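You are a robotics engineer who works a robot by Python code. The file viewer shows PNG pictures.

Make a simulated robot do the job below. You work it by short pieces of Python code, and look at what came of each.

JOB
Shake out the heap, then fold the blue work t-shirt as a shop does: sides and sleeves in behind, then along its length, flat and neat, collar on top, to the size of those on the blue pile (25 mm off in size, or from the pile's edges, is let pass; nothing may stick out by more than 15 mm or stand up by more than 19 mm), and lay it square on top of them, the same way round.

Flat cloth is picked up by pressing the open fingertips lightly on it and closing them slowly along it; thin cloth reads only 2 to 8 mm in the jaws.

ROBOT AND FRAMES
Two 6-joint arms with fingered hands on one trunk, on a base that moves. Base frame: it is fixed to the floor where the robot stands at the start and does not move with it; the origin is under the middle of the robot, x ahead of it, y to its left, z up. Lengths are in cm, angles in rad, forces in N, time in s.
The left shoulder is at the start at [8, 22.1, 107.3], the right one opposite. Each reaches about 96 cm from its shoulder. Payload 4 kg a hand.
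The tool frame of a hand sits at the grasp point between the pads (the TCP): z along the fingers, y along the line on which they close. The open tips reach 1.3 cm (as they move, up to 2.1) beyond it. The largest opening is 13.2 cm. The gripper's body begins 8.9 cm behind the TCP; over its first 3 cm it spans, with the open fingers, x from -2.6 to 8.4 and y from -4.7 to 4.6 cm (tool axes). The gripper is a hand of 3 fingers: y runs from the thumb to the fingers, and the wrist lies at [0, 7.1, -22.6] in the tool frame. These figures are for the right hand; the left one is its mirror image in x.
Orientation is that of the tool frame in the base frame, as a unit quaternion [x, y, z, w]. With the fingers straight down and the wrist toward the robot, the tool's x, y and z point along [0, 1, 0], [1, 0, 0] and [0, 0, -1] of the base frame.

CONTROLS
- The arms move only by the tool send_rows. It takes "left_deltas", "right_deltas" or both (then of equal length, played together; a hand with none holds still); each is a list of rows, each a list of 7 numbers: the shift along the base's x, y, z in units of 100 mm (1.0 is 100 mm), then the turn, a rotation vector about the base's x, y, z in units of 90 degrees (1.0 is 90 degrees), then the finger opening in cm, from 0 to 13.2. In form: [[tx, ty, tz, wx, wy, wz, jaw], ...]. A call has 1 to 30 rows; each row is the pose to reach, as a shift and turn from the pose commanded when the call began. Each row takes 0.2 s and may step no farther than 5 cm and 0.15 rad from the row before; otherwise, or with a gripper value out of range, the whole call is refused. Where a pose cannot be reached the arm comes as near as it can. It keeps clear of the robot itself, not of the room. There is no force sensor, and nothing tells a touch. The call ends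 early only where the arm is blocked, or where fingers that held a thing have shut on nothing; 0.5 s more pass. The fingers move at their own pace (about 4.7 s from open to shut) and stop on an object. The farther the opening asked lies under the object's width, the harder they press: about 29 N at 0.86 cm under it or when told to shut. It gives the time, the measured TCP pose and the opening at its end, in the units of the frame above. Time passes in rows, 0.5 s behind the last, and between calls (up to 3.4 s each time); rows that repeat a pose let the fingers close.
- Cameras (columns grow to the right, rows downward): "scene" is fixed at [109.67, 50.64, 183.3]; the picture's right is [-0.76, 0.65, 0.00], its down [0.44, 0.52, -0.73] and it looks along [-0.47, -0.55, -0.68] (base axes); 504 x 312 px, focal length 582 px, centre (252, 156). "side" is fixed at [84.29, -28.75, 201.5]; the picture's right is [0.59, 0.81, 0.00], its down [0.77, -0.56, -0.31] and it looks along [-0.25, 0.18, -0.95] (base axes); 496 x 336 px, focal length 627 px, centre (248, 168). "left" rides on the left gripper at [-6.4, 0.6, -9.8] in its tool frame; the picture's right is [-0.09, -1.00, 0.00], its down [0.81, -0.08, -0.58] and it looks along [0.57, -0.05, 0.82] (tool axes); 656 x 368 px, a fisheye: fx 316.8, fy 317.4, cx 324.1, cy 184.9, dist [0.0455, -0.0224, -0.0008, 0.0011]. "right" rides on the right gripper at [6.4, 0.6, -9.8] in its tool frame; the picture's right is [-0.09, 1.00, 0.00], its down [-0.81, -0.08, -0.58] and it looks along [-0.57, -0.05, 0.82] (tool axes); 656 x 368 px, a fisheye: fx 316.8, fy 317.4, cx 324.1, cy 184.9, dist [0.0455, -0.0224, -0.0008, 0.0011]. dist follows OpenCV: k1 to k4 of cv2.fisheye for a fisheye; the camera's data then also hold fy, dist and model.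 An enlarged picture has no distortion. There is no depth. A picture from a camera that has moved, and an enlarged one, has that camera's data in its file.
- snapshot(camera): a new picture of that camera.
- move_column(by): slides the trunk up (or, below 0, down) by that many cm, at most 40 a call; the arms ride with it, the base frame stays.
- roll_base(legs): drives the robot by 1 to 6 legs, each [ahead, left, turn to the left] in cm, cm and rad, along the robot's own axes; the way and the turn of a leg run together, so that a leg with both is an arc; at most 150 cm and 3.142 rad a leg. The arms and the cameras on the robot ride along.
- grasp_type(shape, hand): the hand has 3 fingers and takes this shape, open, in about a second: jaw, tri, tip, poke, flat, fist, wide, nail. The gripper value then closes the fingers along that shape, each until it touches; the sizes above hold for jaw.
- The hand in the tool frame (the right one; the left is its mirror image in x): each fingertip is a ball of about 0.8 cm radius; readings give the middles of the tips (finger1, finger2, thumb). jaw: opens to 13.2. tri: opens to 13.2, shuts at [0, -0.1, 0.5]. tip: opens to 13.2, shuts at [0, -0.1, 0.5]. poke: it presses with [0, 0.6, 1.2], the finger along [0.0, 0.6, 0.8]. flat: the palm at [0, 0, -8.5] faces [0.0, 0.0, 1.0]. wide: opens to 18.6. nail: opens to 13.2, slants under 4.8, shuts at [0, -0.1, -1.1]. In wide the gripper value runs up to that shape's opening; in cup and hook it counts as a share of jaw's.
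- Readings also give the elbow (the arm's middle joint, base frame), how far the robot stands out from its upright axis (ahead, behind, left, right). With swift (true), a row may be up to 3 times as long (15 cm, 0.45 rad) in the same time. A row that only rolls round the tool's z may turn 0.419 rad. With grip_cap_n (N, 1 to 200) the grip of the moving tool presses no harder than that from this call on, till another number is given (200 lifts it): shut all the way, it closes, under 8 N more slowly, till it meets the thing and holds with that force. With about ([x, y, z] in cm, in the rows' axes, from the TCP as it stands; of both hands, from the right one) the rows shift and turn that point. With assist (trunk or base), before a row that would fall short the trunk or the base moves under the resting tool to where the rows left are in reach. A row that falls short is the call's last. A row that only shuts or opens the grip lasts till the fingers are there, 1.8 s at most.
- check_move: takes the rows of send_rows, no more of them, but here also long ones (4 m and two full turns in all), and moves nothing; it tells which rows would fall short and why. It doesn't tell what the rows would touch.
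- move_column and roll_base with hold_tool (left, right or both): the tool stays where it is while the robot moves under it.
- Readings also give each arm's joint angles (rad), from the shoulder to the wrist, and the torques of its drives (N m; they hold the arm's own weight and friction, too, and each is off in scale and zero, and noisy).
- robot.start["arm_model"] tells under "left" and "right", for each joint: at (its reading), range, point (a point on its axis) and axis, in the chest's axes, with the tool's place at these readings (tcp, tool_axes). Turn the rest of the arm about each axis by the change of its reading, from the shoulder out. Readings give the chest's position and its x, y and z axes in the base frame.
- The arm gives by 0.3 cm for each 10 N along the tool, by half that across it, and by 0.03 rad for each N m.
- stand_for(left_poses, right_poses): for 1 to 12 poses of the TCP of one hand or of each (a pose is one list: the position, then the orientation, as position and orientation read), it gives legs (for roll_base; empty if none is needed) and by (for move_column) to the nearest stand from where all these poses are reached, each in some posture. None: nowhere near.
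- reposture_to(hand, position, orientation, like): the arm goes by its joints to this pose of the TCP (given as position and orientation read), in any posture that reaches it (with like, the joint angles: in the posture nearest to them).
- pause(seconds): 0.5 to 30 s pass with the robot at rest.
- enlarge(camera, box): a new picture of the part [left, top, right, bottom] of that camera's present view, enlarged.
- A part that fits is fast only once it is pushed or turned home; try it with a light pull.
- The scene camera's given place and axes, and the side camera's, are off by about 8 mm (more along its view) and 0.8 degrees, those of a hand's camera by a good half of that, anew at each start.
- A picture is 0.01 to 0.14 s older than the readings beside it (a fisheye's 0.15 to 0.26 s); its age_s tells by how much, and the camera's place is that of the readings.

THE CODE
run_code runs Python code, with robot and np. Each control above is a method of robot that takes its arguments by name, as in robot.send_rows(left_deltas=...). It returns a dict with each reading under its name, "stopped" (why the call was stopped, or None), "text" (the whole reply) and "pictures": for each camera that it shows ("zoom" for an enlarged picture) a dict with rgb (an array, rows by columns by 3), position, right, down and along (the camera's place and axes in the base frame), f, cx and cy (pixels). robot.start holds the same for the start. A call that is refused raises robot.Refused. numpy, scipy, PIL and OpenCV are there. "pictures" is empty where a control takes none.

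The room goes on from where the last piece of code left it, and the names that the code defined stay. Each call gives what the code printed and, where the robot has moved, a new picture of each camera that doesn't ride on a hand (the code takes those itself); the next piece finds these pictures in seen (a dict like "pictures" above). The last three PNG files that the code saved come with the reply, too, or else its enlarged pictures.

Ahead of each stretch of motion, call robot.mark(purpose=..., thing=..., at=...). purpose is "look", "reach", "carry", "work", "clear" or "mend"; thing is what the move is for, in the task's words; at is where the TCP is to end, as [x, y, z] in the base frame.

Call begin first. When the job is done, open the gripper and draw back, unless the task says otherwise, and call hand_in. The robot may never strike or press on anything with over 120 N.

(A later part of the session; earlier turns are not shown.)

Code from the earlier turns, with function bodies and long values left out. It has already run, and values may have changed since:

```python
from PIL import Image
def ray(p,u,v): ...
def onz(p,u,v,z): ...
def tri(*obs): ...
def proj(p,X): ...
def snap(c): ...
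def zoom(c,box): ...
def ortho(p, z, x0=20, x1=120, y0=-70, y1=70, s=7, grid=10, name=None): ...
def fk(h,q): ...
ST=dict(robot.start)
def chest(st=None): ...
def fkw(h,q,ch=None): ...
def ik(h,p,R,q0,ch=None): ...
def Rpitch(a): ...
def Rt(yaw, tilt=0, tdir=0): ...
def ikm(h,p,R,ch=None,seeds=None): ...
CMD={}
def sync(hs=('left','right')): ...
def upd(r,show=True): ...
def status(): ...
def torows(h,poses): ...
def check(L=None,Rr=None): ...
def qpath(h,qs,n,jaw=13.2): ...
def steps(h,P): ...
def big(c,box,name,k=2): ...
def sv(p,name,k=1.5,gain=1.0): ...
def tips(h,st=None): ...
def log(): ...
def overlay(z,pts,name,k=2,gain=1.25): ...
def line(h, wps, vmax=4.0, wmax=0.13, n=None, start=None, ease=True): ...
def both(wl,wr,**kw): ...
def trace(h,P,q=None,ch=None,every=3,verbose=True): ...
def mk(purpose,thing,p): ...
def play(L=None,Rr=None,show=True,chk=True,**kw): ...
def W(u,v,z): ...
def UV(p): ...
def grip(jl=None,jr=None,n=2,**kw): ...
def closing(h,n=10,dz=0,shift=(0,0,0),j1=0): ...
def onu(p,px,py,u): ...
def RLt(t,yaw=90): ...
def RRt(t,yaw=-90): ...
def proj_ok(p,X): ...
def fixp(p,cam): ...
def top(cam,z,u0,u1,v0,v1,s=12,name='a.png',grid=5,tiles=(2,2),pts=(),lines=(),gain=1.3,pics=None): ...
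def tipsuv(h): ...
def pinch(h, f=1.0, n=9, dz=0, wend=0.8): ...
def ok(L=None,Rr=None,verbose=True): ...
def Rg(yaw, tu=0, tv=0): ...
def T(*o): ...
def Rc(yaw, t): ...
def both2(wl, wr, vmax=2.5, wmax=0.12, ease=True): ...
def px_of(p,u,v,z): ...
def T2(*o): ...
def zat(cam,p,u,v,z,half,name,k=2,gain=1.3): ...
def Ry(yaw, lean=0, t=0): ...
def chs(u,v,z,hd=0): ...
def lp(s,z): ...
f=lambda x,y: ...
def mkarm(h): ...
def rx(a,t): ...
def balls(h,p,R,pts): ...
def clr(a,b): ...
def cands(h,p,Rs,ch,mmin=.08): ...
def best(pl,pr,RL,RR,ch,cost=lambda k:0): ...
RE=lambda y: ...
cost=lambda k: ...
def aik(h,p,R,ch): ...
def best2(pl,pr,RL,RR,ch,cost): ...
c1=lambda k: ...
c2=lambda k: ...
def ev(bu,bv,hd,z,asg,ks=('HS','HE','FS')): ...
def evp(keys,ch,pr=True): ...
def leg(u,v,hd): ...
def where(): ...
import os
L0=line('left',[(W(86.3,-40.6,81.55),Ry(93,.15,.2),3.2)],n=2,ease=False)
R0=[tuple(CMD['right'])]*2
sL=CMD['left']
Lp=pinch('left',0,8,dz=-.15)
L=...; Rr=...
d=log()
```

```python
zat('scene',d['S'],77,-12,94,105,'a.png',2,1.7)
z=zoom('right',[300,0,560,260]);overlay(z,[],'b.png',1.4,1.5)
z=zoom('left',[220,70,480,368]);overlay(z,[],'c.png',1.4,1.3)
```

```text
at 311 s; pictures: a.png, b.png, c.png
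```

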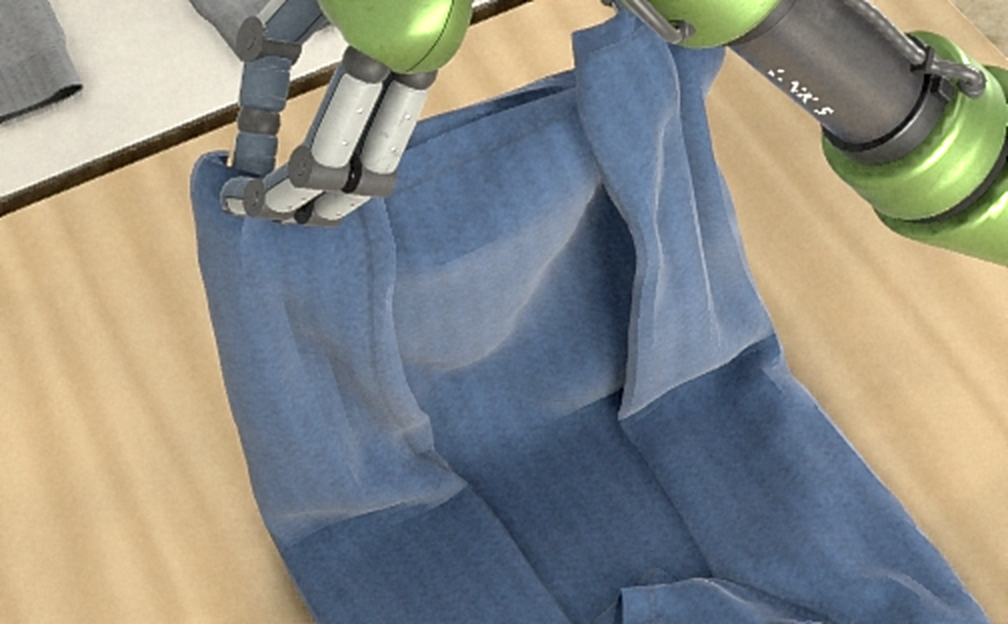

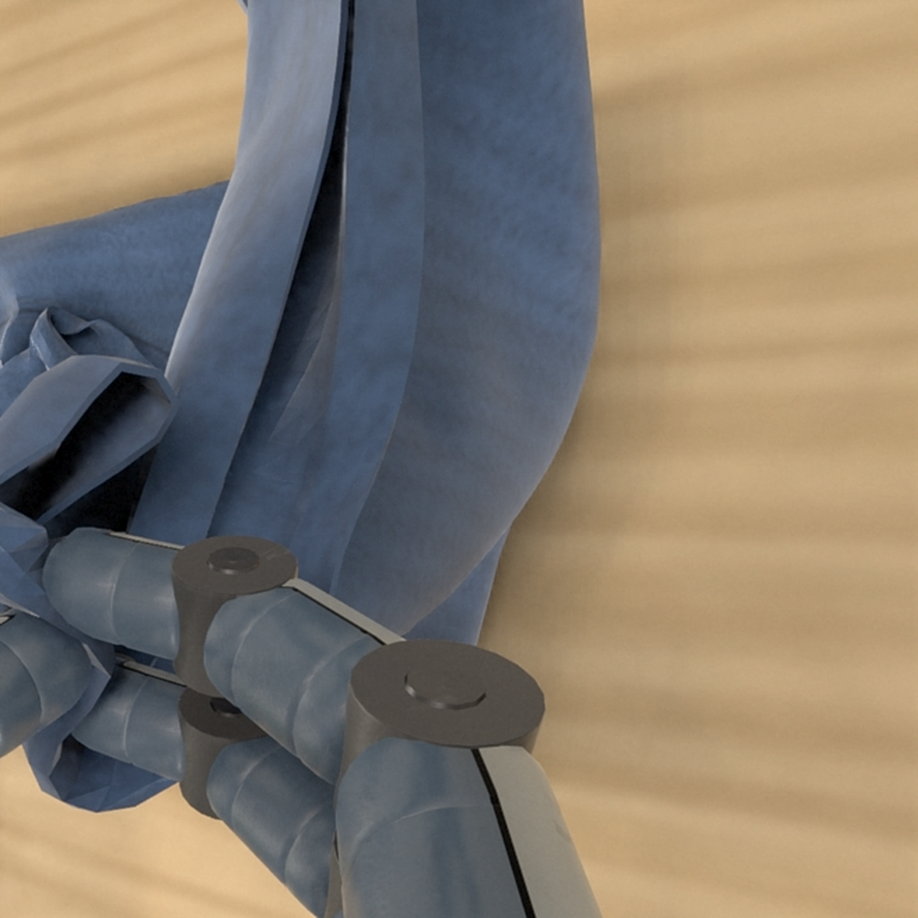

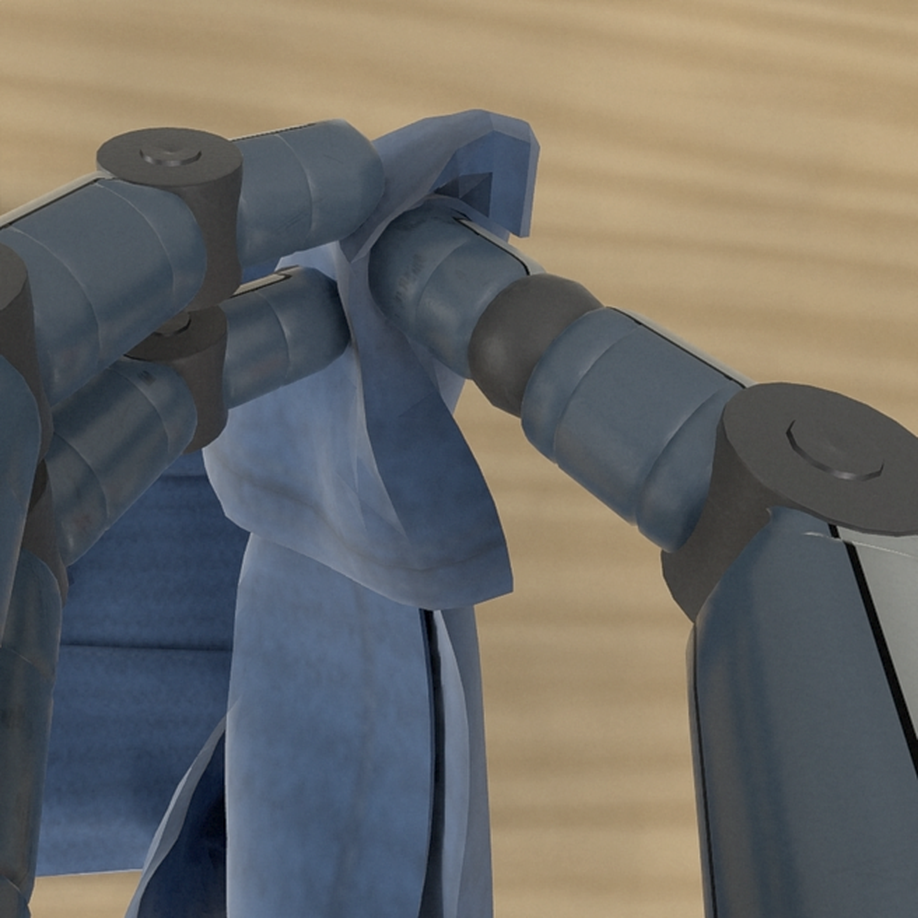

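```python
L,Rr=both2([(W(86.3,-5,106.3),Ry(90,-.1,.62),0),(W(86.3,4,99),Ry(90,-.1,.52),0),(W(86.3,12,91),Ry(90,-.15,.4),0),(W(86.2,15.8,85.8),Ry(90,-.2,.32),0)],
           [(W(66.6,-5,105.8),Ry(-90,-.64,.52),0),(W(66.6,4,98.6),Ry(-90,-.7,.32),0),(W(66.7,12,90.7),Ry(-90,-.66,.14),0),(W(66.8,15.8,85.5),Ry(-90,-.6,.04),0)],vmax=2.6)
print(len(L),evp([((a[0],a[1]),(b[0],b[1])) for a,b in list(zip(L,Rr))[::3]+[(L[-1],Rr[-1])]],chest()),ok(L,Rr))
play(L,Rr)
d=log();sv(d['R'],'c.png');zat('scene',d['S'],77,-2,84,110,'b.png',2,1.7)
P=top('side',81.3,50,95,-30,35,s=14,name='a.png')
```

```text
19 ['m0.31/0.56 c6.1 e98/97', 'm0.26/0.64 c5.2 e98/97', 'm0.22/0.71 c4.4 e97/98', 'm0.21/0.78 c3.9 e96/98', 'm0.18/0.83 c3.4 e96/99', 'm0.15/0.89 c3.9 e96/102', 'm0.14/0.82 c4.6 e97/104', 'm0.14/0.82 c4.6 e97/104'] True
left [87.41, 4.65, 85.73] w 0.42 q [ 0.89  0.35  0.    1.57  1.   -1.87  1.4 ] cmd [87.51  4.75 85.8 ]
right [68.13, 7.14, 85.45] w 0.87 q [-0.98  0.68  0.    0.88  1.27 -1.08  1.67] cmd [68.26  7.21 85.5 ]
t 314.8 chest [14.7, -9.84, 131.16] base [14.43, -10.07, -0.622]
at 316 s; pictures: scene, side, c.png, b.png, a.png
```

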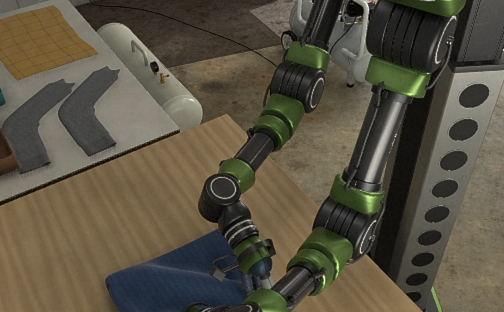

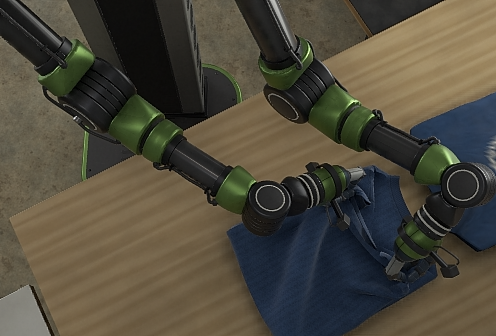

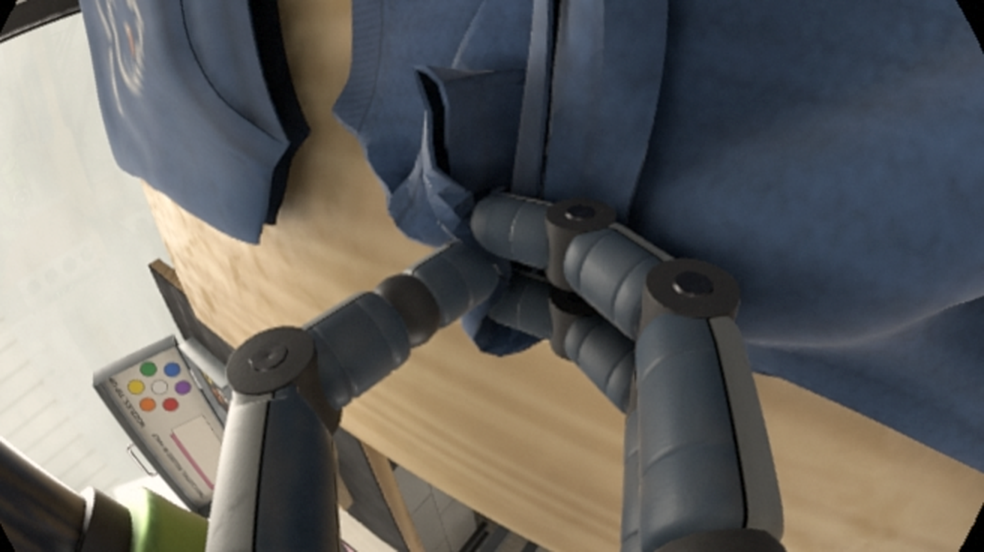

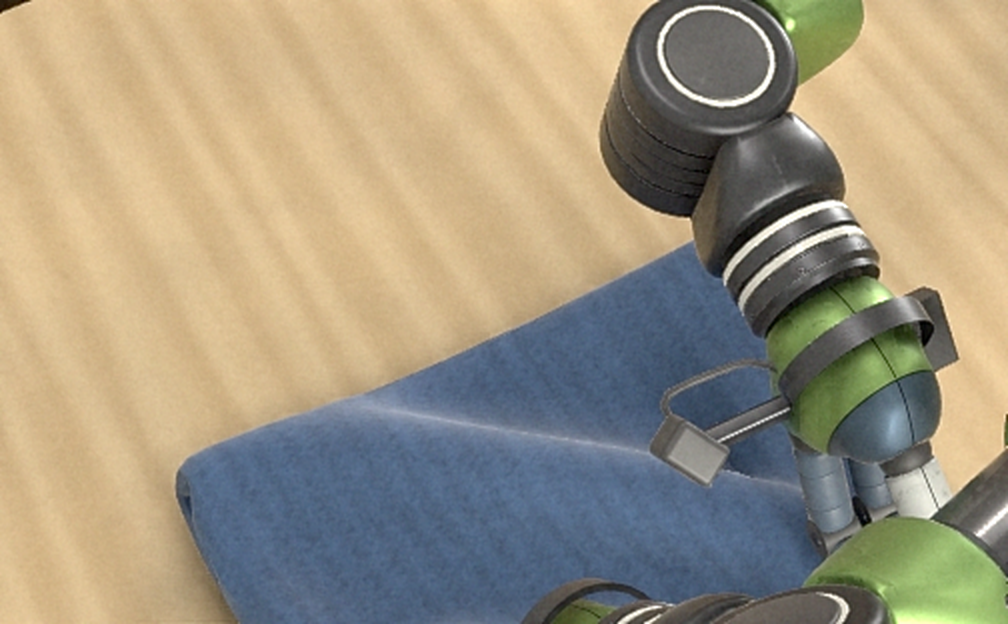

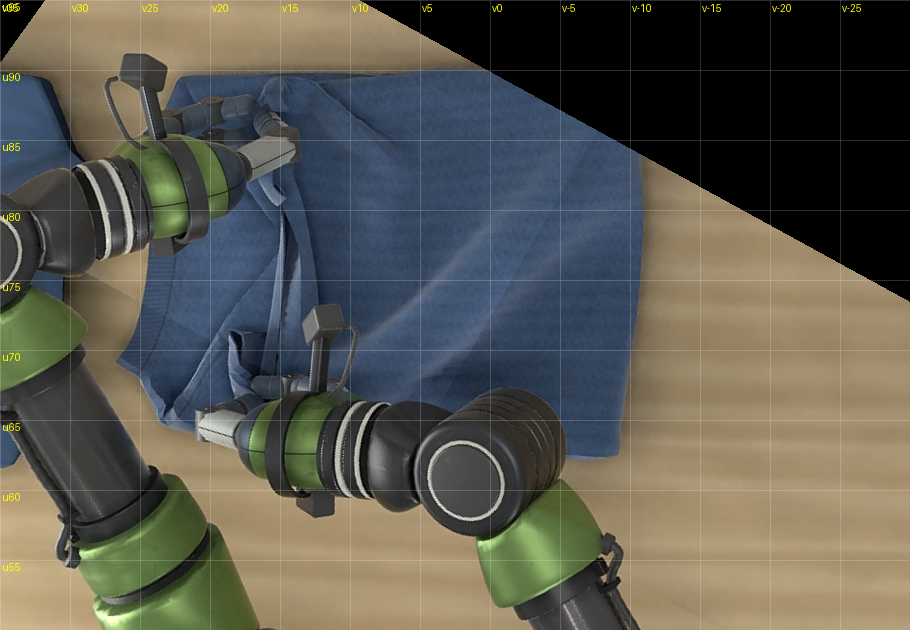

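```python
top('scene',81.0,55,96,-20,15,s=20,name='a.png')
sv(d['L'],'b.png')
top('left',81.3,70,96,-15,30,s=20,name='c.png',pics=[d['L']],gain=1.3)
```

```text
at 320 s; pictures: a.png, b.png, c.png
```

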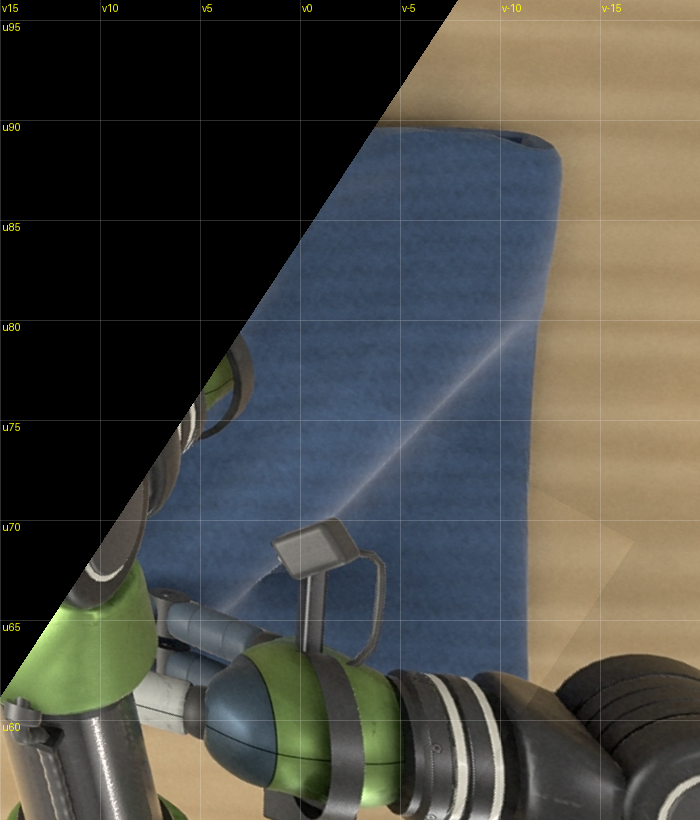

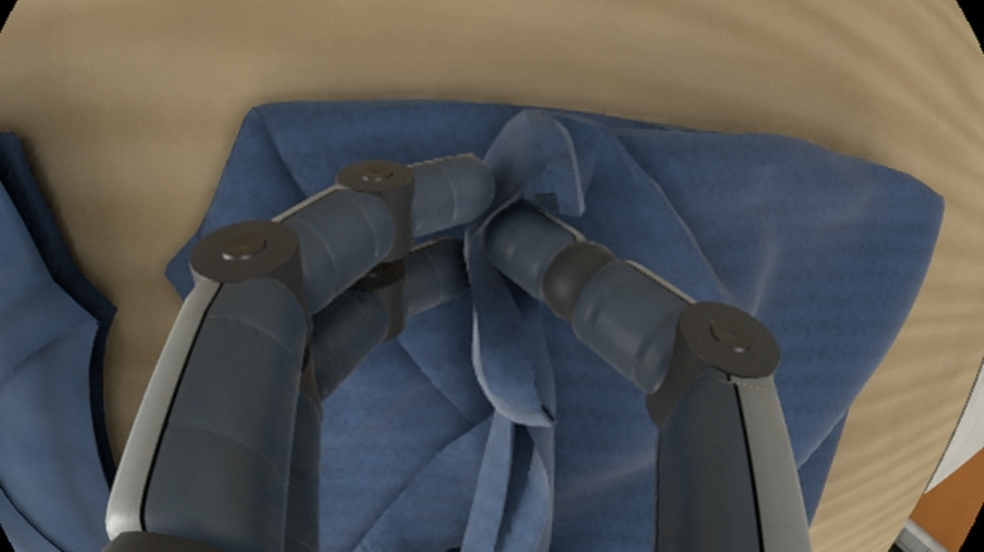

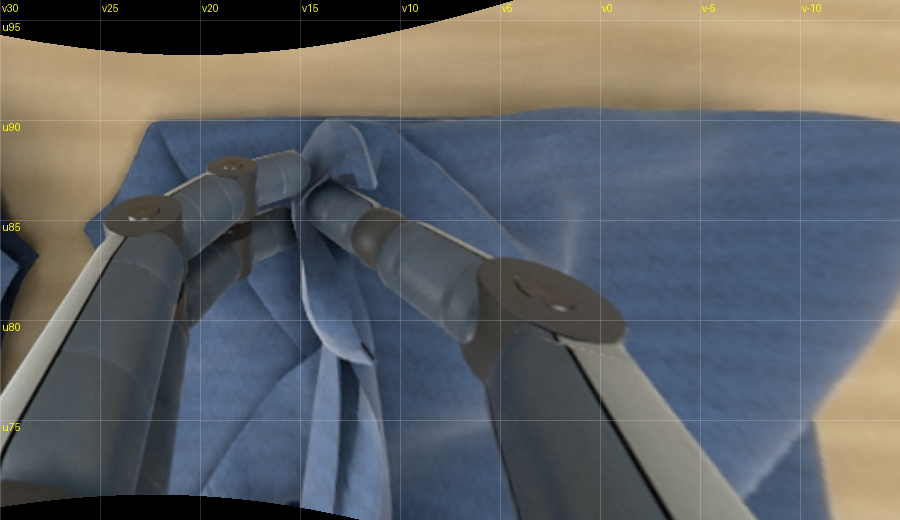

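```python
L,Rr=both2([(W(86.4,18,84.5),Ry(90,-.2,.3),0),(W(86.5,19.6,83.7),Ry(90,-.2,.27),0)],
           [(W(66.8,16.4,84.3),Ry(-90,-.58,.02),0),(W(66.7,16.9,83.6),Ry(-90,-.56,.0),0)],vmax=1.1)
print(len(L),evp([((L[-1][0],L[-1][1]),(Rr[-1][0],Rr[-1][1]))],chest()),ok(L,Rr))
play(L,Rr)
d=log();sv(d['L'],'c.png');top('scene',81.0,55,96,-20,15,s=20,name='b.png')
P=top('side',81.3,50,95,-30,35,s=14,name='a.png')
```

```text
8 ['m0.11/0.65 c5.3 e98/106'] True
left [88.14, 8.39, 83.62] w 0.43 q [ 0.95  0.42  0.    1.42  0.98 -1.9   1.32] cmd [88.29  8.49 83.7 ]
right [68.26, 8.21, 83.55] w 0.87 q [-1.    0.75  0.    0.71  1.28 -1.06  1.62] cmd [68.3   8.32 83.6 ]
t 325.5 chest [14.7, -9.84, 131.16] base [14.43, -10.07, -0.622]
at 326 s; pictures: scene, side, c.png, b.png, a.png
```

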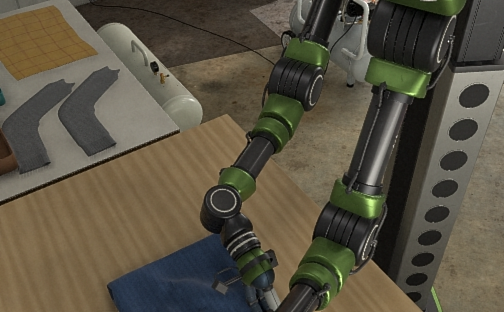

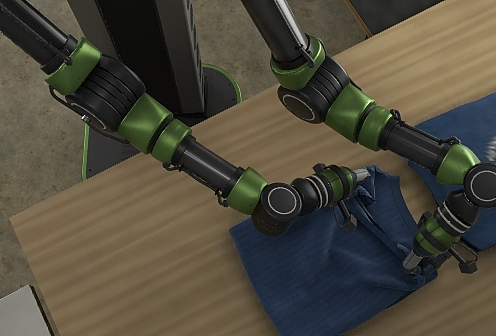

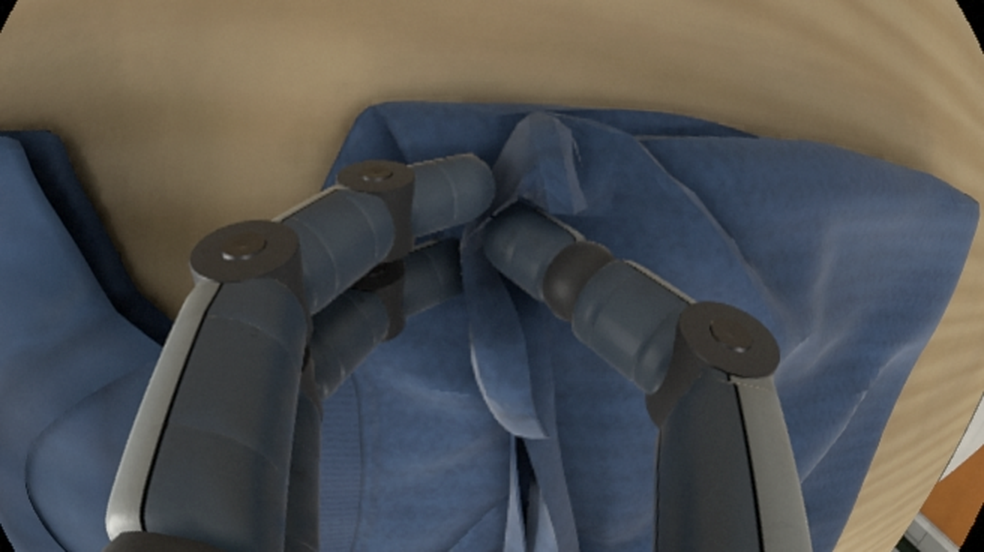

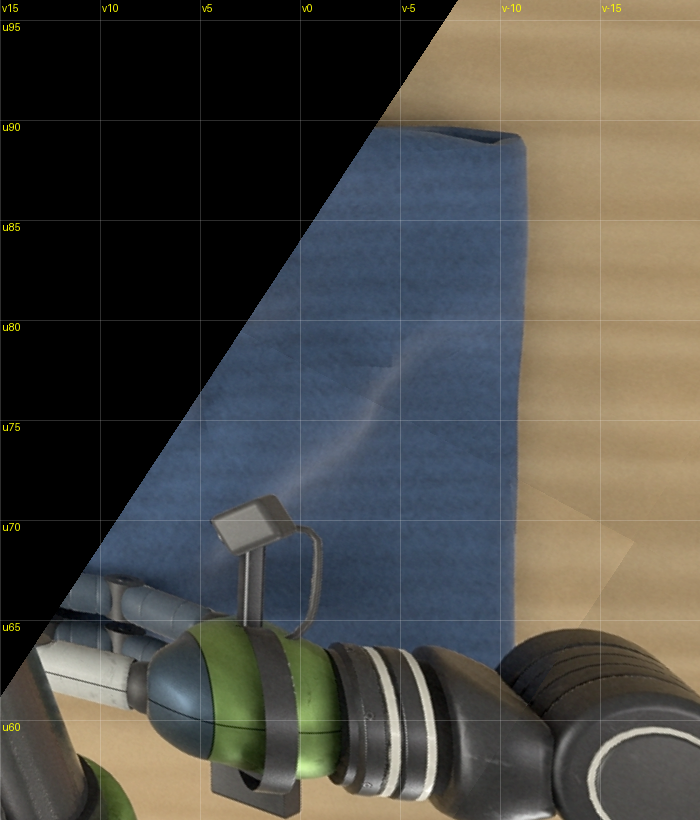

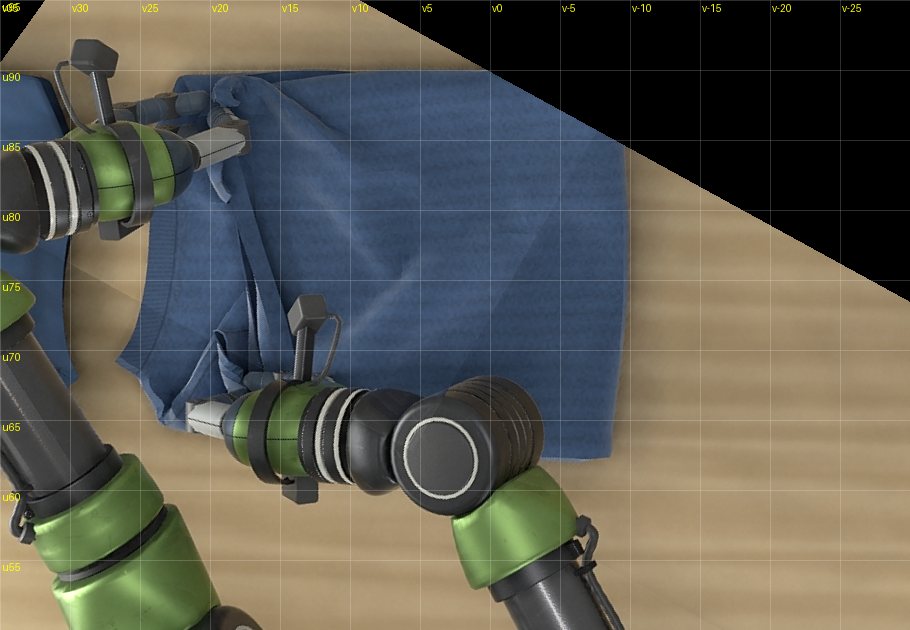

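```python
mk('clear','hem of the blue work t-shirt',W(86,15,93))
L=line('left',[(W(86.5,20.6,83.6),Ry(90,-.15,.3),2.6)],n=6,ease=False);Rr=line('right',[(W(66.7,17.7,84.2),Ry(-90,-.58,0),2.6)],n=6,ease=False)
L+=[L[-1]];Rr+=[Rr[-1]]
sL,sR=CMD['left'],CMD['right'];CMD['left'],CMD['right']=list(L[-1]),list(Rr[-1])
a,b=both2([(W(86.5,24.2,83.7),Ry(90,-.12,.33),2.6),(W(86.5,25,86.5),Ry(90,-.12,.38),2.6),(W(86.5,21,91),Ry(90,-.12,.42),3.2),(W(87,8,93),Ry(90,-.08,.4),4)],
          [(W(66.7,21.2,84.4),Ry(-90,-.64,0),2.6),(W(66.7,22,87.2),Ry(-90,-.66,0.02),2.6),(W(66.5,18,91.5),Ry(-90,-.6,.08),3.2),(W(66,4,93),Ry(-90,-.45,.2),4)],vmax=2.0)
CMD['left'],CMD['right']=sL,sR
L+=a;Rr+=b
print(len(L),evp([((a[0],a[1]),(b[0],b[1])) for a,b in list(zip(L,Rr))[::3]+[(L[-1],Rr[-1])]],chest()),ok(L,Rr))
play(L,Rr)
d=log();sv(d['L'],'b.png');sv(d['R'],'c.png')
P=top('side',81.3,50,95,-30,35,s=14,name='a.png')
```

```text
25 ['m0.11/0.65 c5.2 e98/106', 'm0.12/0.64 c5.0 e98/106', 'm0.13/0.64 c4.8 e98/107', 'XR', 'm0.07/0.73 c3.2 e98/107', 'm0.08/0.86 c2.8 e97/104', 'm0.11/0.83 c3.0 e97/102', 'm0.15/0.74 c3.9 e97/100', 'm0.18/0.68 c4.8 e96/99', 'm0.18/0.68 c4.8 e96/99'] True
left [87.18, -3.22, 92.91] w 3.72 q [ 0.69  0.33  0.    1.85  0.88 -1.82  1.61] cmd [87.31 -3.08 93.  ]
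right [65.87, -4.4, 92.95] w 3.7 q [-0.86  0.47  0.    1.52  0.98 -1.33  1.96] cmd [65.98 -4.39 93.  ]
t 331.4 chest [14.66, -9.91, 131.16] base [14.43, -10.07, -0.622]
at 331 s; pictures: scene, side, b.png, c.png, a.png
```

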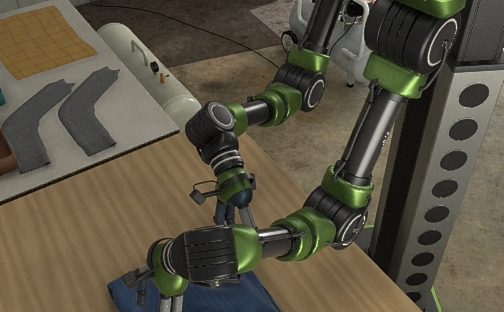

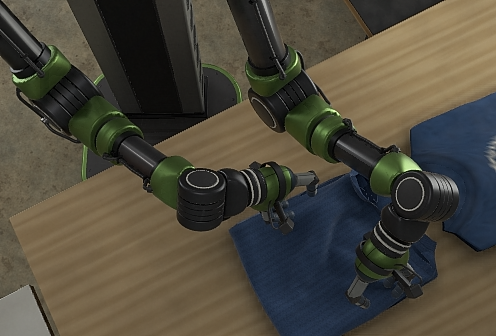

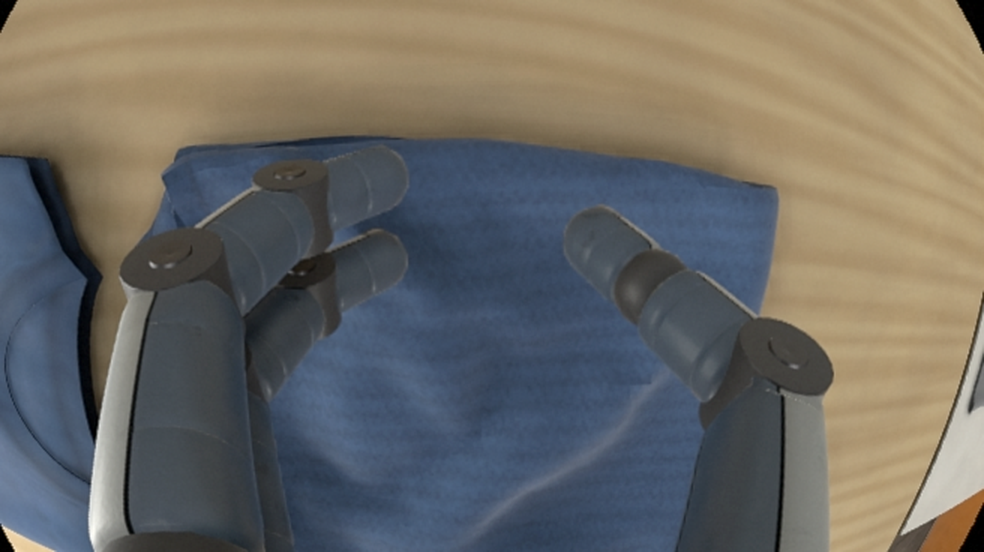

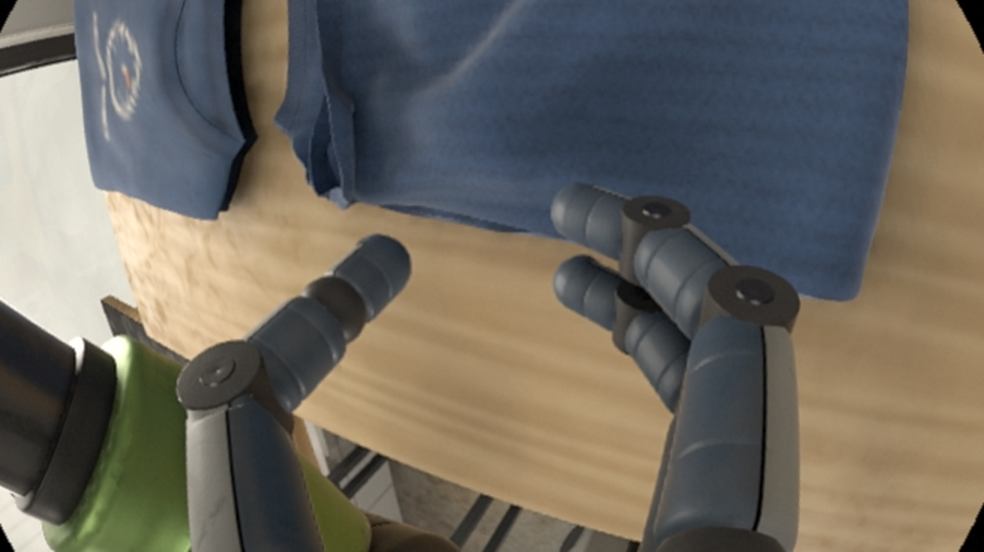

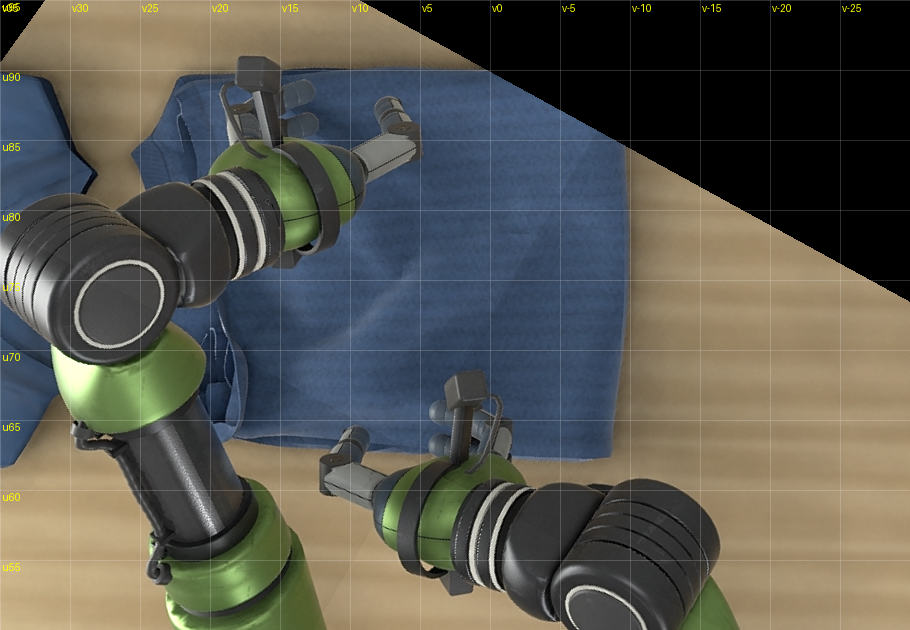

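```python
print(evp([((W(85.7,-7.5,81.9),Ry(90,l,t)),(W(66.8,-6.8,81.9),Ry(-90,-l,t2))) for l,t,t2 in[(.2,.1,.1),(.35,.1,.1),(.2,.15,.2),(.35,.2,.2)]],chest()))
WP=[(85.7,66.8,2,0,93),(85.4,66.5,14,0,105),(85,66.1,26,.6,116),(85.4,66.5,36,1.2,112),(86.8,68,50,1.3,98),(88.1,69.3,62.3,1.3,87.5),(88.3,69.5,66.5,1.3,88)]
RL_=[((90,l,t),Ry(90,l,t)) for l in(-.3,0,.2,.4,.6) for t in(0,.2,.4,.6,.8,1.0)]
RR_=[((-90,l,t),Ry(-90,l,t)) for l in(-.9,-.75,-.6,-.4,-.2,0) for t in(-.2,0,.2,.4,.6,.8)]
c3=lambda k:1.0*abs(k[2])+1.2*abs(k[1])
for st in[(22,12,10,130),(22,15,10,130),(22,15,10,136),(22,15,0,133),(22,14,18,133),(20,16,5,130),(23,16,5,136)]:
    ch=chs(st[0],st[1],st[3],st[2]);print(st)
    for uf,un,v,dv,z in WP:
        print('   ',v,z,best2(W(uf,v-dv/2,z),W(un,v+dv/2,z),RL_,RR_,ch,c3))
for k in ST:
    if 'stand' in k or 'out' in k: print(k,ST[k])
```

```text
['m0.35/0.56 c3.5 e98/99', 'm0.33/0.58 c3.6 e98/98', 'm0.38/0.62 c3.4 e97/98', 'm0.40/0.63 c3.4 e97/97']
(22, 12, 10, 130)
    2 93 (3.6, (90, 0, 0), (-90, -0.2, 0.2), 7.8)
    14 105 (3.5, (90, 0, 0), (-90, -0.4, 0), 5.5)
    26 116 (2.8, (90, -0.3, 0.4), (-90, -0.4, 0), 4.1)
    36 112 (2.1, (90, -0.3, 0.6), (-90, -0.75, 0), 4.4)
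    50 98 (2.0, (90, -0.3, 0.6), (-90, -0.9, 0), 4.3)
    62.3 87.5 (3.1, (90, 0, 0.2), (-90, -0.6, 0), 4.8)
    66.5 88 (2.5, (90, 0, 0.4), (-90, -0.75, 0.2), 5.0)
(22, 15, 10, 130)
    2 93 (3.4, (90, 0, 0), (-90, -0.2, 0.4), 10.0)
    14 105 (3.5, (90, 0, 0), (-90, -0.4, 0), 6.6)
    26 116 (2.8, (90, -0.3, 0.4), (-90, -0.4, 0), 4.1)
    36 112 (2.5, (90, -0.3, 0.4), (-90, -0.6, 0), 4.2)
    50 98 (2.2, (90, -0.3, 0.4), (-90, -0.9, 0), 4.3)
    62.3 87.5 (3.1, (90, 0, 0.2), (-90, -0.6, 0), 4.2)
    66.5 88 (3.1, (90, 0, 0.2), (-90, -0.6, 0), 4.8)
(22, 15, 10, 136)
    2 93 (3.8, (90, 0, 0), (-90, 0, 0.2), 7.5)
    14 105 (3.6, (90, 0, 0), (-90, -0.2, 0.2), 6.8)
    26 116 (3.0, (90, -0.3, 0.2), (-90, -0.4, 0), 5.9)
    36 112 (2.5, (90, -0.3, 0.4), (-90, -0.6, 0), 4.8)
    50 98 (2.5, (90, -0.3, 0.4), (-90, -0.6, 0), 4.5)
    62.3 87.5 (3.2, (90, 0, 0.2), (-90, -0.4, 0), 3.8)
    66.5 88 (2.7, (90, 0, 0.4), (-90, -0.6, 0.2), 4.3)
(22, 15, 0, 133)
    2 93 (3.8, (90, 0, 0), (-90, 0, 0.2), 7.5)
    14 105 (3.6, (90, 0, 0), (-90, -0.2, 0.2), 4.9)
    26 116 (2.8, (90, -0.3, 0.4), (-90, -0.4, 0), 4.1)
    36 112 (2.1, (90, -0.3, 0.6), (-90, -0.75, 0), 4.5)
    50 98 (2.0, (90, -0.3, 0.6), (-90, -0.9, 0), 4.3)
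    62.3 87.5 (2.9, (90, 0, 0), (-90, -0.75, 0.2), 6.8)
    66.5 88 (-99, 27, 0)
(22, 14, 18, 133)
    2 93 (3.4, (90, 0, 0), (-90, -0.2, 0.4), 10.0)
    14 105 (3.5, (90, 0, 0), (-90, -0.4, 0), 6.6)
    26 116 (3.0, (90, -0.3, 0.2), (-90, -0.4, 0), 5.9)
    36 112 (2.5, (90, -0.3, 0.4), (-90, -0.6, 0), 4.8)
    50 98 (2.7, (90, -0.3, 0.2), (-90, -0.6, 0), 4.6)
    62.3 87.5 (2.7, (90, 0.2, 0.2), (-90, -0.6, 0), 3.9)
    66.5 88 (2.7, (90, 0, 0.4), (-90, -0.6, 0.2), 4.3)
(20, 16, 5, 130)
    2 93 (3.6, (90, 0, 0), (-90, 0, 0.4), 9.8)
    14 105 (3.5, (90, 0, 0), (-90, -0.4, 0), 6.6)
    26 116 (2.8, (90, -0.3, 0.4), (-90, -0.4, 0), 4.1)
    36 112 (2.5, (90, -0.3, 0.4), (-90, -0.6, 0), 4.3)
    50 98 (2.2, (90, -0.3, 0.4), (-90, -0.9, 0), 4.4)
    62.3 87.5 (3.1, (90, 0, 0.2), (-90, -0.6, 0), 4.1)
    66.5 88 (2.7, (90, 0, 0.2), (-90, -0.75, 0.2), 6.7)
(23, 16, 5, 136)
    2 93 (3.8, (90, 0, 0), (-90, 0, 0.2), 7.5)
    14 105 (3.6, (90, 0, 0), (-90, -0.2, 0.2), 6.3)
    26 116 (3.0, (90, -0.3, 0.2), (-90, -0.4, 0), 5.9)
    36 112 (2.5, (90, -0.3, 0.4), (-90, -0.6, 0), 4.6)
    50 98 (2.4, (90, 0, 0.4), (-90, -0.9, 0), 3.9)
    62.3 87.5 (3.5, (90, 0, 0), (-90, -0.4, 0), 4.0)
    66.5 88 (2.6, (90, 0.2, 0), (-90, -0.6, 0.4), 4.6)
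stands out [58.0, 29.0, 58.0, 32.0]
left joints allow a turn about the tool's z of [0.175, -1.396]
left hand out of reach, approached as far as the arm can row 4 (row 4: joint 5 at its end (1 is at the shoulder); short by 2.1 cm and 0.14 rad)
right joints allow a turn about the tool's z of [0.873, -1.047]
at 331 s; pictures: none, as the robot has not moved
```

```python
mk('reach','fold edge of the blue work t-shirt',W(85.7,-7.6,81.9))
L,Rr=both2([(W(86,-4,90),Ry(90,.1,.25),4),(W(85.7,-7.6,85.5),Ry(90,.2,.1),4.0)],[(W(66.6,-4,90),Ry(-90,-.3,.15),4),(W(66.8,-6.8,85.5),Ry(-90,-.2,.1),4.0)],vmax=3)
print(len(L),evp([((a[0],a[1]),(b[0],b[1])) for a,b in list(zip(L,Rr))[::3]+[(L[-1],Rr[-1])]],chest()),ok(L,Rr))
play(L,Rr)
d=log()
top('left',81.2,76,94,-16,2,s=28,name='l.png',pics=[d['L']],gain=1.3);top('right',81.2,57,75,-16,2,s=28,name='r.png',pics=[d['R']],gain=1.3)
def join(ns,name):
    ims=[Image.open(n).copy() for n in ns];I=Image.new('RGB',(sum(i.width+10 for i in ims),max(i.height for i in ims)));x=0
    for i in ims:I.paste(i,(x,0));x+=i.width+10
    for n in ns:os.remove(n)
    I.save(name)
join(['l.png','r.png'],'c.png')
sv(d['R'],'b.png')
P=top('side',81.3,50,95,-20,40,s=15,name='a.png')
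```

```text
10 ['m0.19/0.66 c4.7 e96/99', 'm0.21/0.57 c3.9 e97/99', 'm0.24/0.50 c2.8 e97/99', 'm0.27/0.49 c2.3 e98/99', 'm0.27/0.49 c2.3 e98/99'] True
left [83.93, -18.54, 85.47] w 3.72 q [ 0.24  0.42  0.    1.57  0.47 -1.74  1.93] cmd [ 84.05 -18.39  85.5 ]
right [65.27, -15.26, 85.43] w 3.7 q [-0.74  0.46  0.    1.42  0.84 -1.52  1.89] cmd [ 65.4  -15.21  85.5 ]
t 333.8 chest [14.67, -10.02, 131.16] base [14.43, -10.07, -0.622]
at 334 s; pictures: scene, side, c.png, b.png, a.png
```

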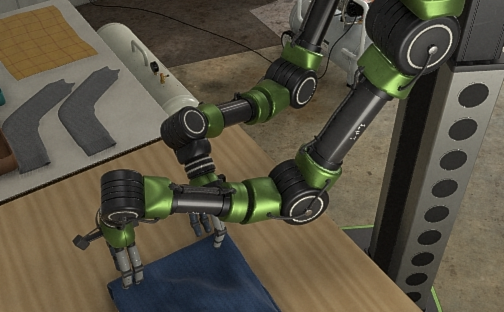

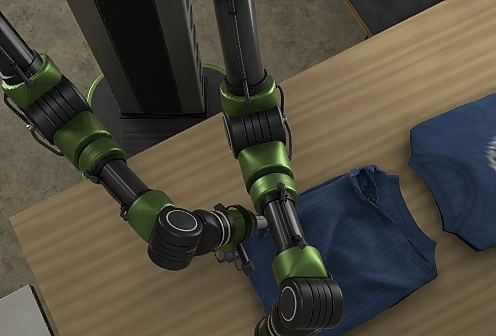

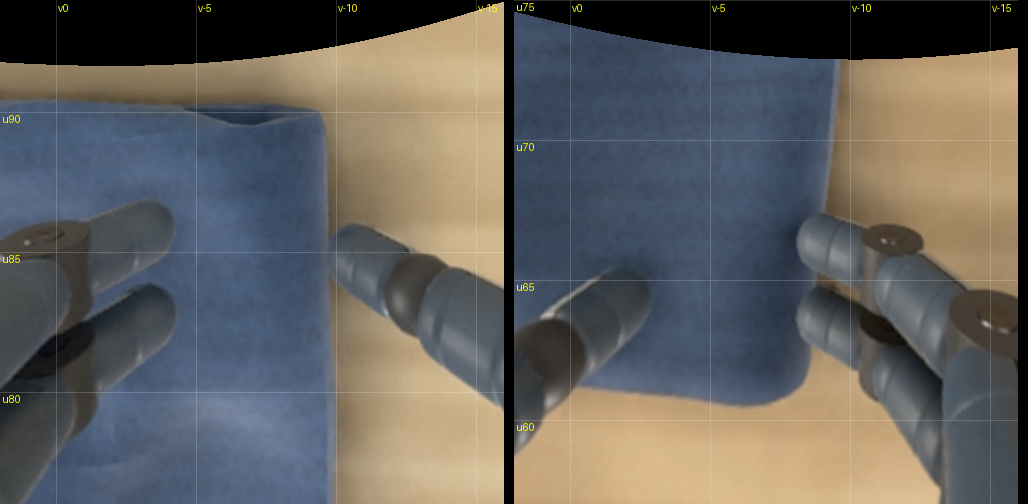

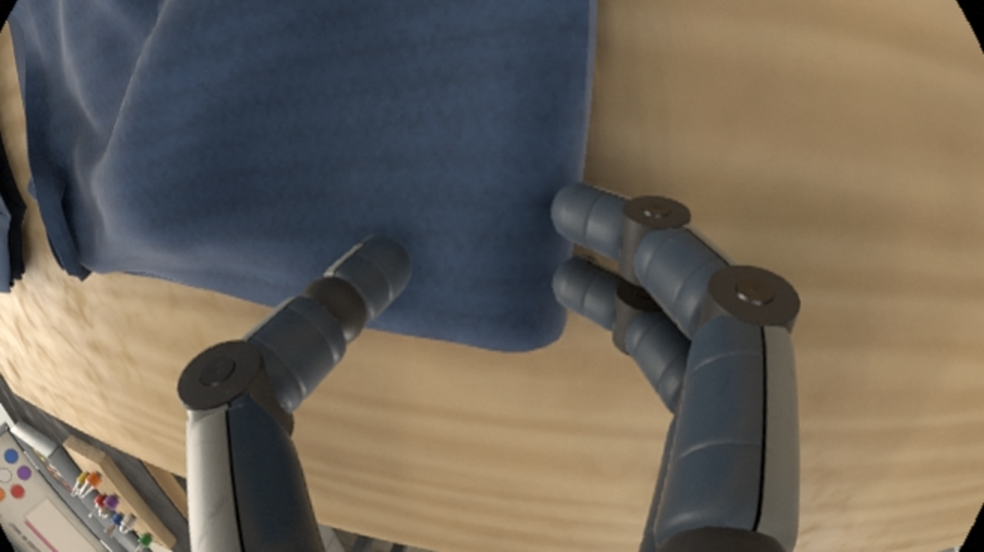

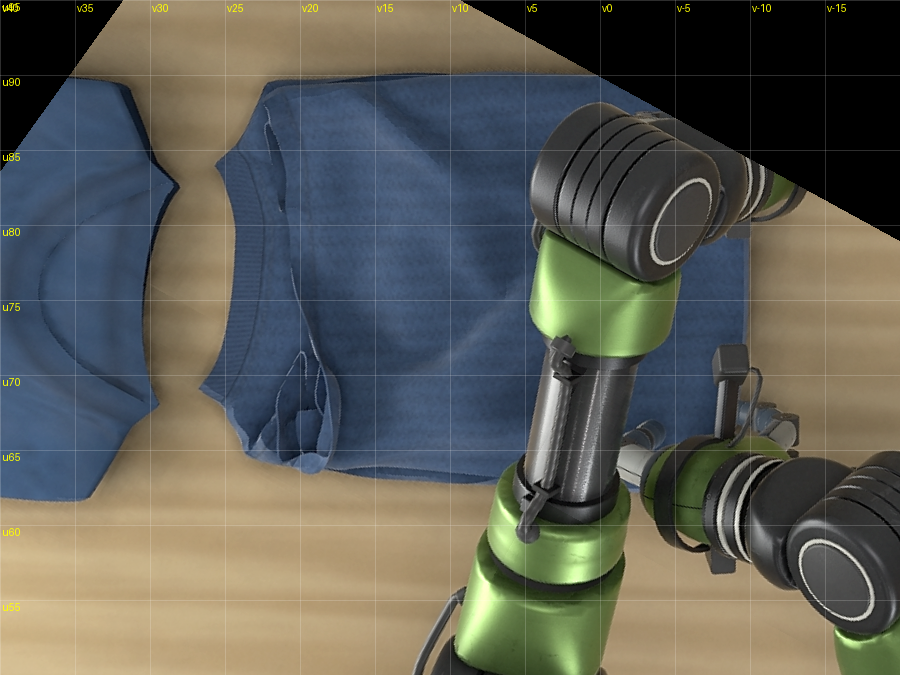

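```python
L,Rr=both2([(W(85.7,-8.0,81.85),Ry(90,.2,.08),4.0)],[(W(66.8,-7.3,81.95),Ry(-90,-.2,.08),4.0)],vmax=1.2)
print(evp([((L[-1][0],L[-1][1]),(Rr[-1][0],Rr[-1][1]))],chest()))
play(L,Rr)
print(tipsuv('left'),tipsuv('right'))
d=log();sv(d['L'],'b.png');sv(d['R'],'c.png')
```

```text
['m0.34/0.54 c3.6 e98/99']
left [83.87, -18.98, 82.02] w 3.92 q [ 0.24  0.42  0.    1.48  0.47 -1.67  1.9 ] cmd [ 84.   -18.79  81.85]
right [65.24, -15.85, 82.05] w 3.93 q [-0.72  0.45  0.    1.33  0.85 -1.47  1.82] cmd [ 65.34 -15.7   81.95]
t 335.9 chest [14.56, -10.0, 131.17] base [14.43, -10.08, -0.622]
[[ 86.79  -5.35  82.19]
 [ 84.41  -5.39  82.05]
 [ 85.65 -10.89  81.1 ]] [[67.96 -9.97 81.03]
 [65.59 -9.9  80.97]
 [66.69 -4.52 82.16]]
at 336 s; pictures: scene, side, b.png, c.png
```

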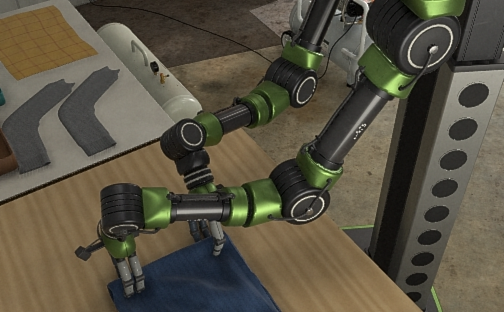

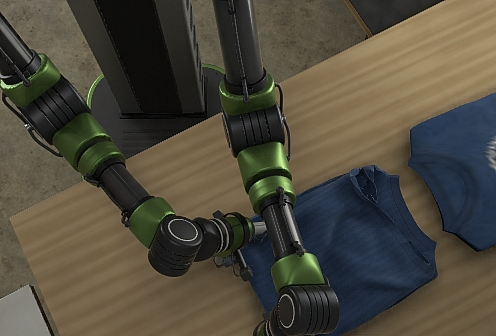

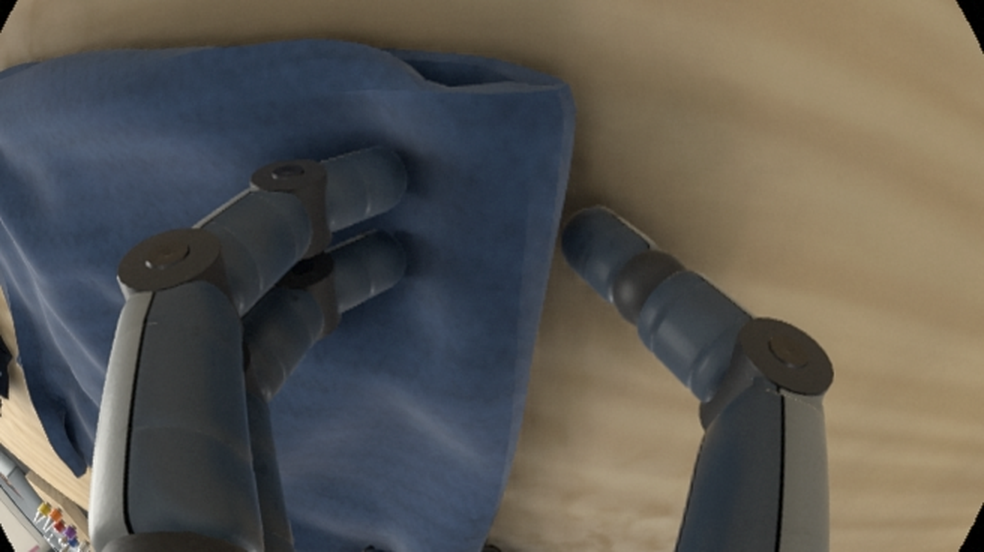

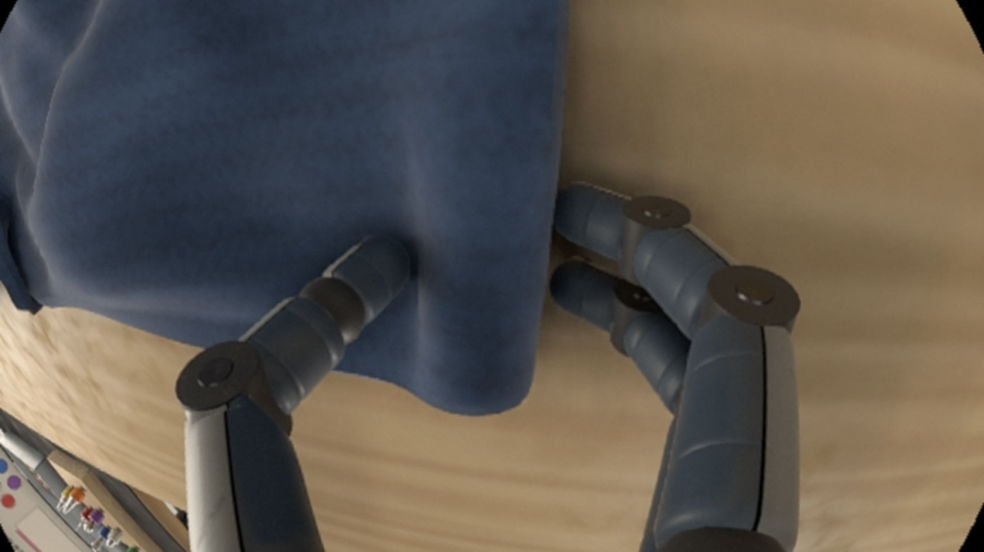

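```python
n=10;L=[];Rr=[]
for i in range(1,n+1):
    s=i/n;w=4*(1-s);g=min(1,(4-w)/2.9)
    L.append((W(85.7,-8.0+.8*g,81.85-.1*g),Ry(90,.2+.12*g,.08),w));Rr.append((W(66.8,-7.3+.8*g,81.95-.15*g),Ry(-90,-.2-.12*g,.08),w))
L+=[L[-1]]*2;Rr+=[Rr[-1]]*2
play(L,Rr,chk=False)
print(tipsuv('left'),tipsuv('right'))
d=log();sv(d['L'],'b.png');sv(d['R'],'c.png');zat('scene',d['S'],77,-7,83,80,'a.png',2,1.7)
```

```text
left [83.95, -18.19, 81.8] w 1.57 q [ 0.2   0.43  0.    1.45  0.34 -1.69  1.91] cmd [ 84.1  -18.    81.75]
right [65.34, -15.05, 81.84] w 1.5 q [-0.7   0.44  0.    1.31  0.98 -1.44  1.77] cmd [ 65.44 -14.91  81.8 ]
t 339.0 chest [14.59, -10.04, 131.16] base [14.43, -10.07, -0.622]
[[86.8  -5.97 81.98]
 [84.35 -5.95 81.78]
 [85.64 -8.39 81.3 ]] [[67.97 -7.5  81.39]
 [65.53 -7.55 80.97]
 [66.67 -5.56 82.18]]
at 340 s; pictures: scene, side, b.png, c.png, a.png
```

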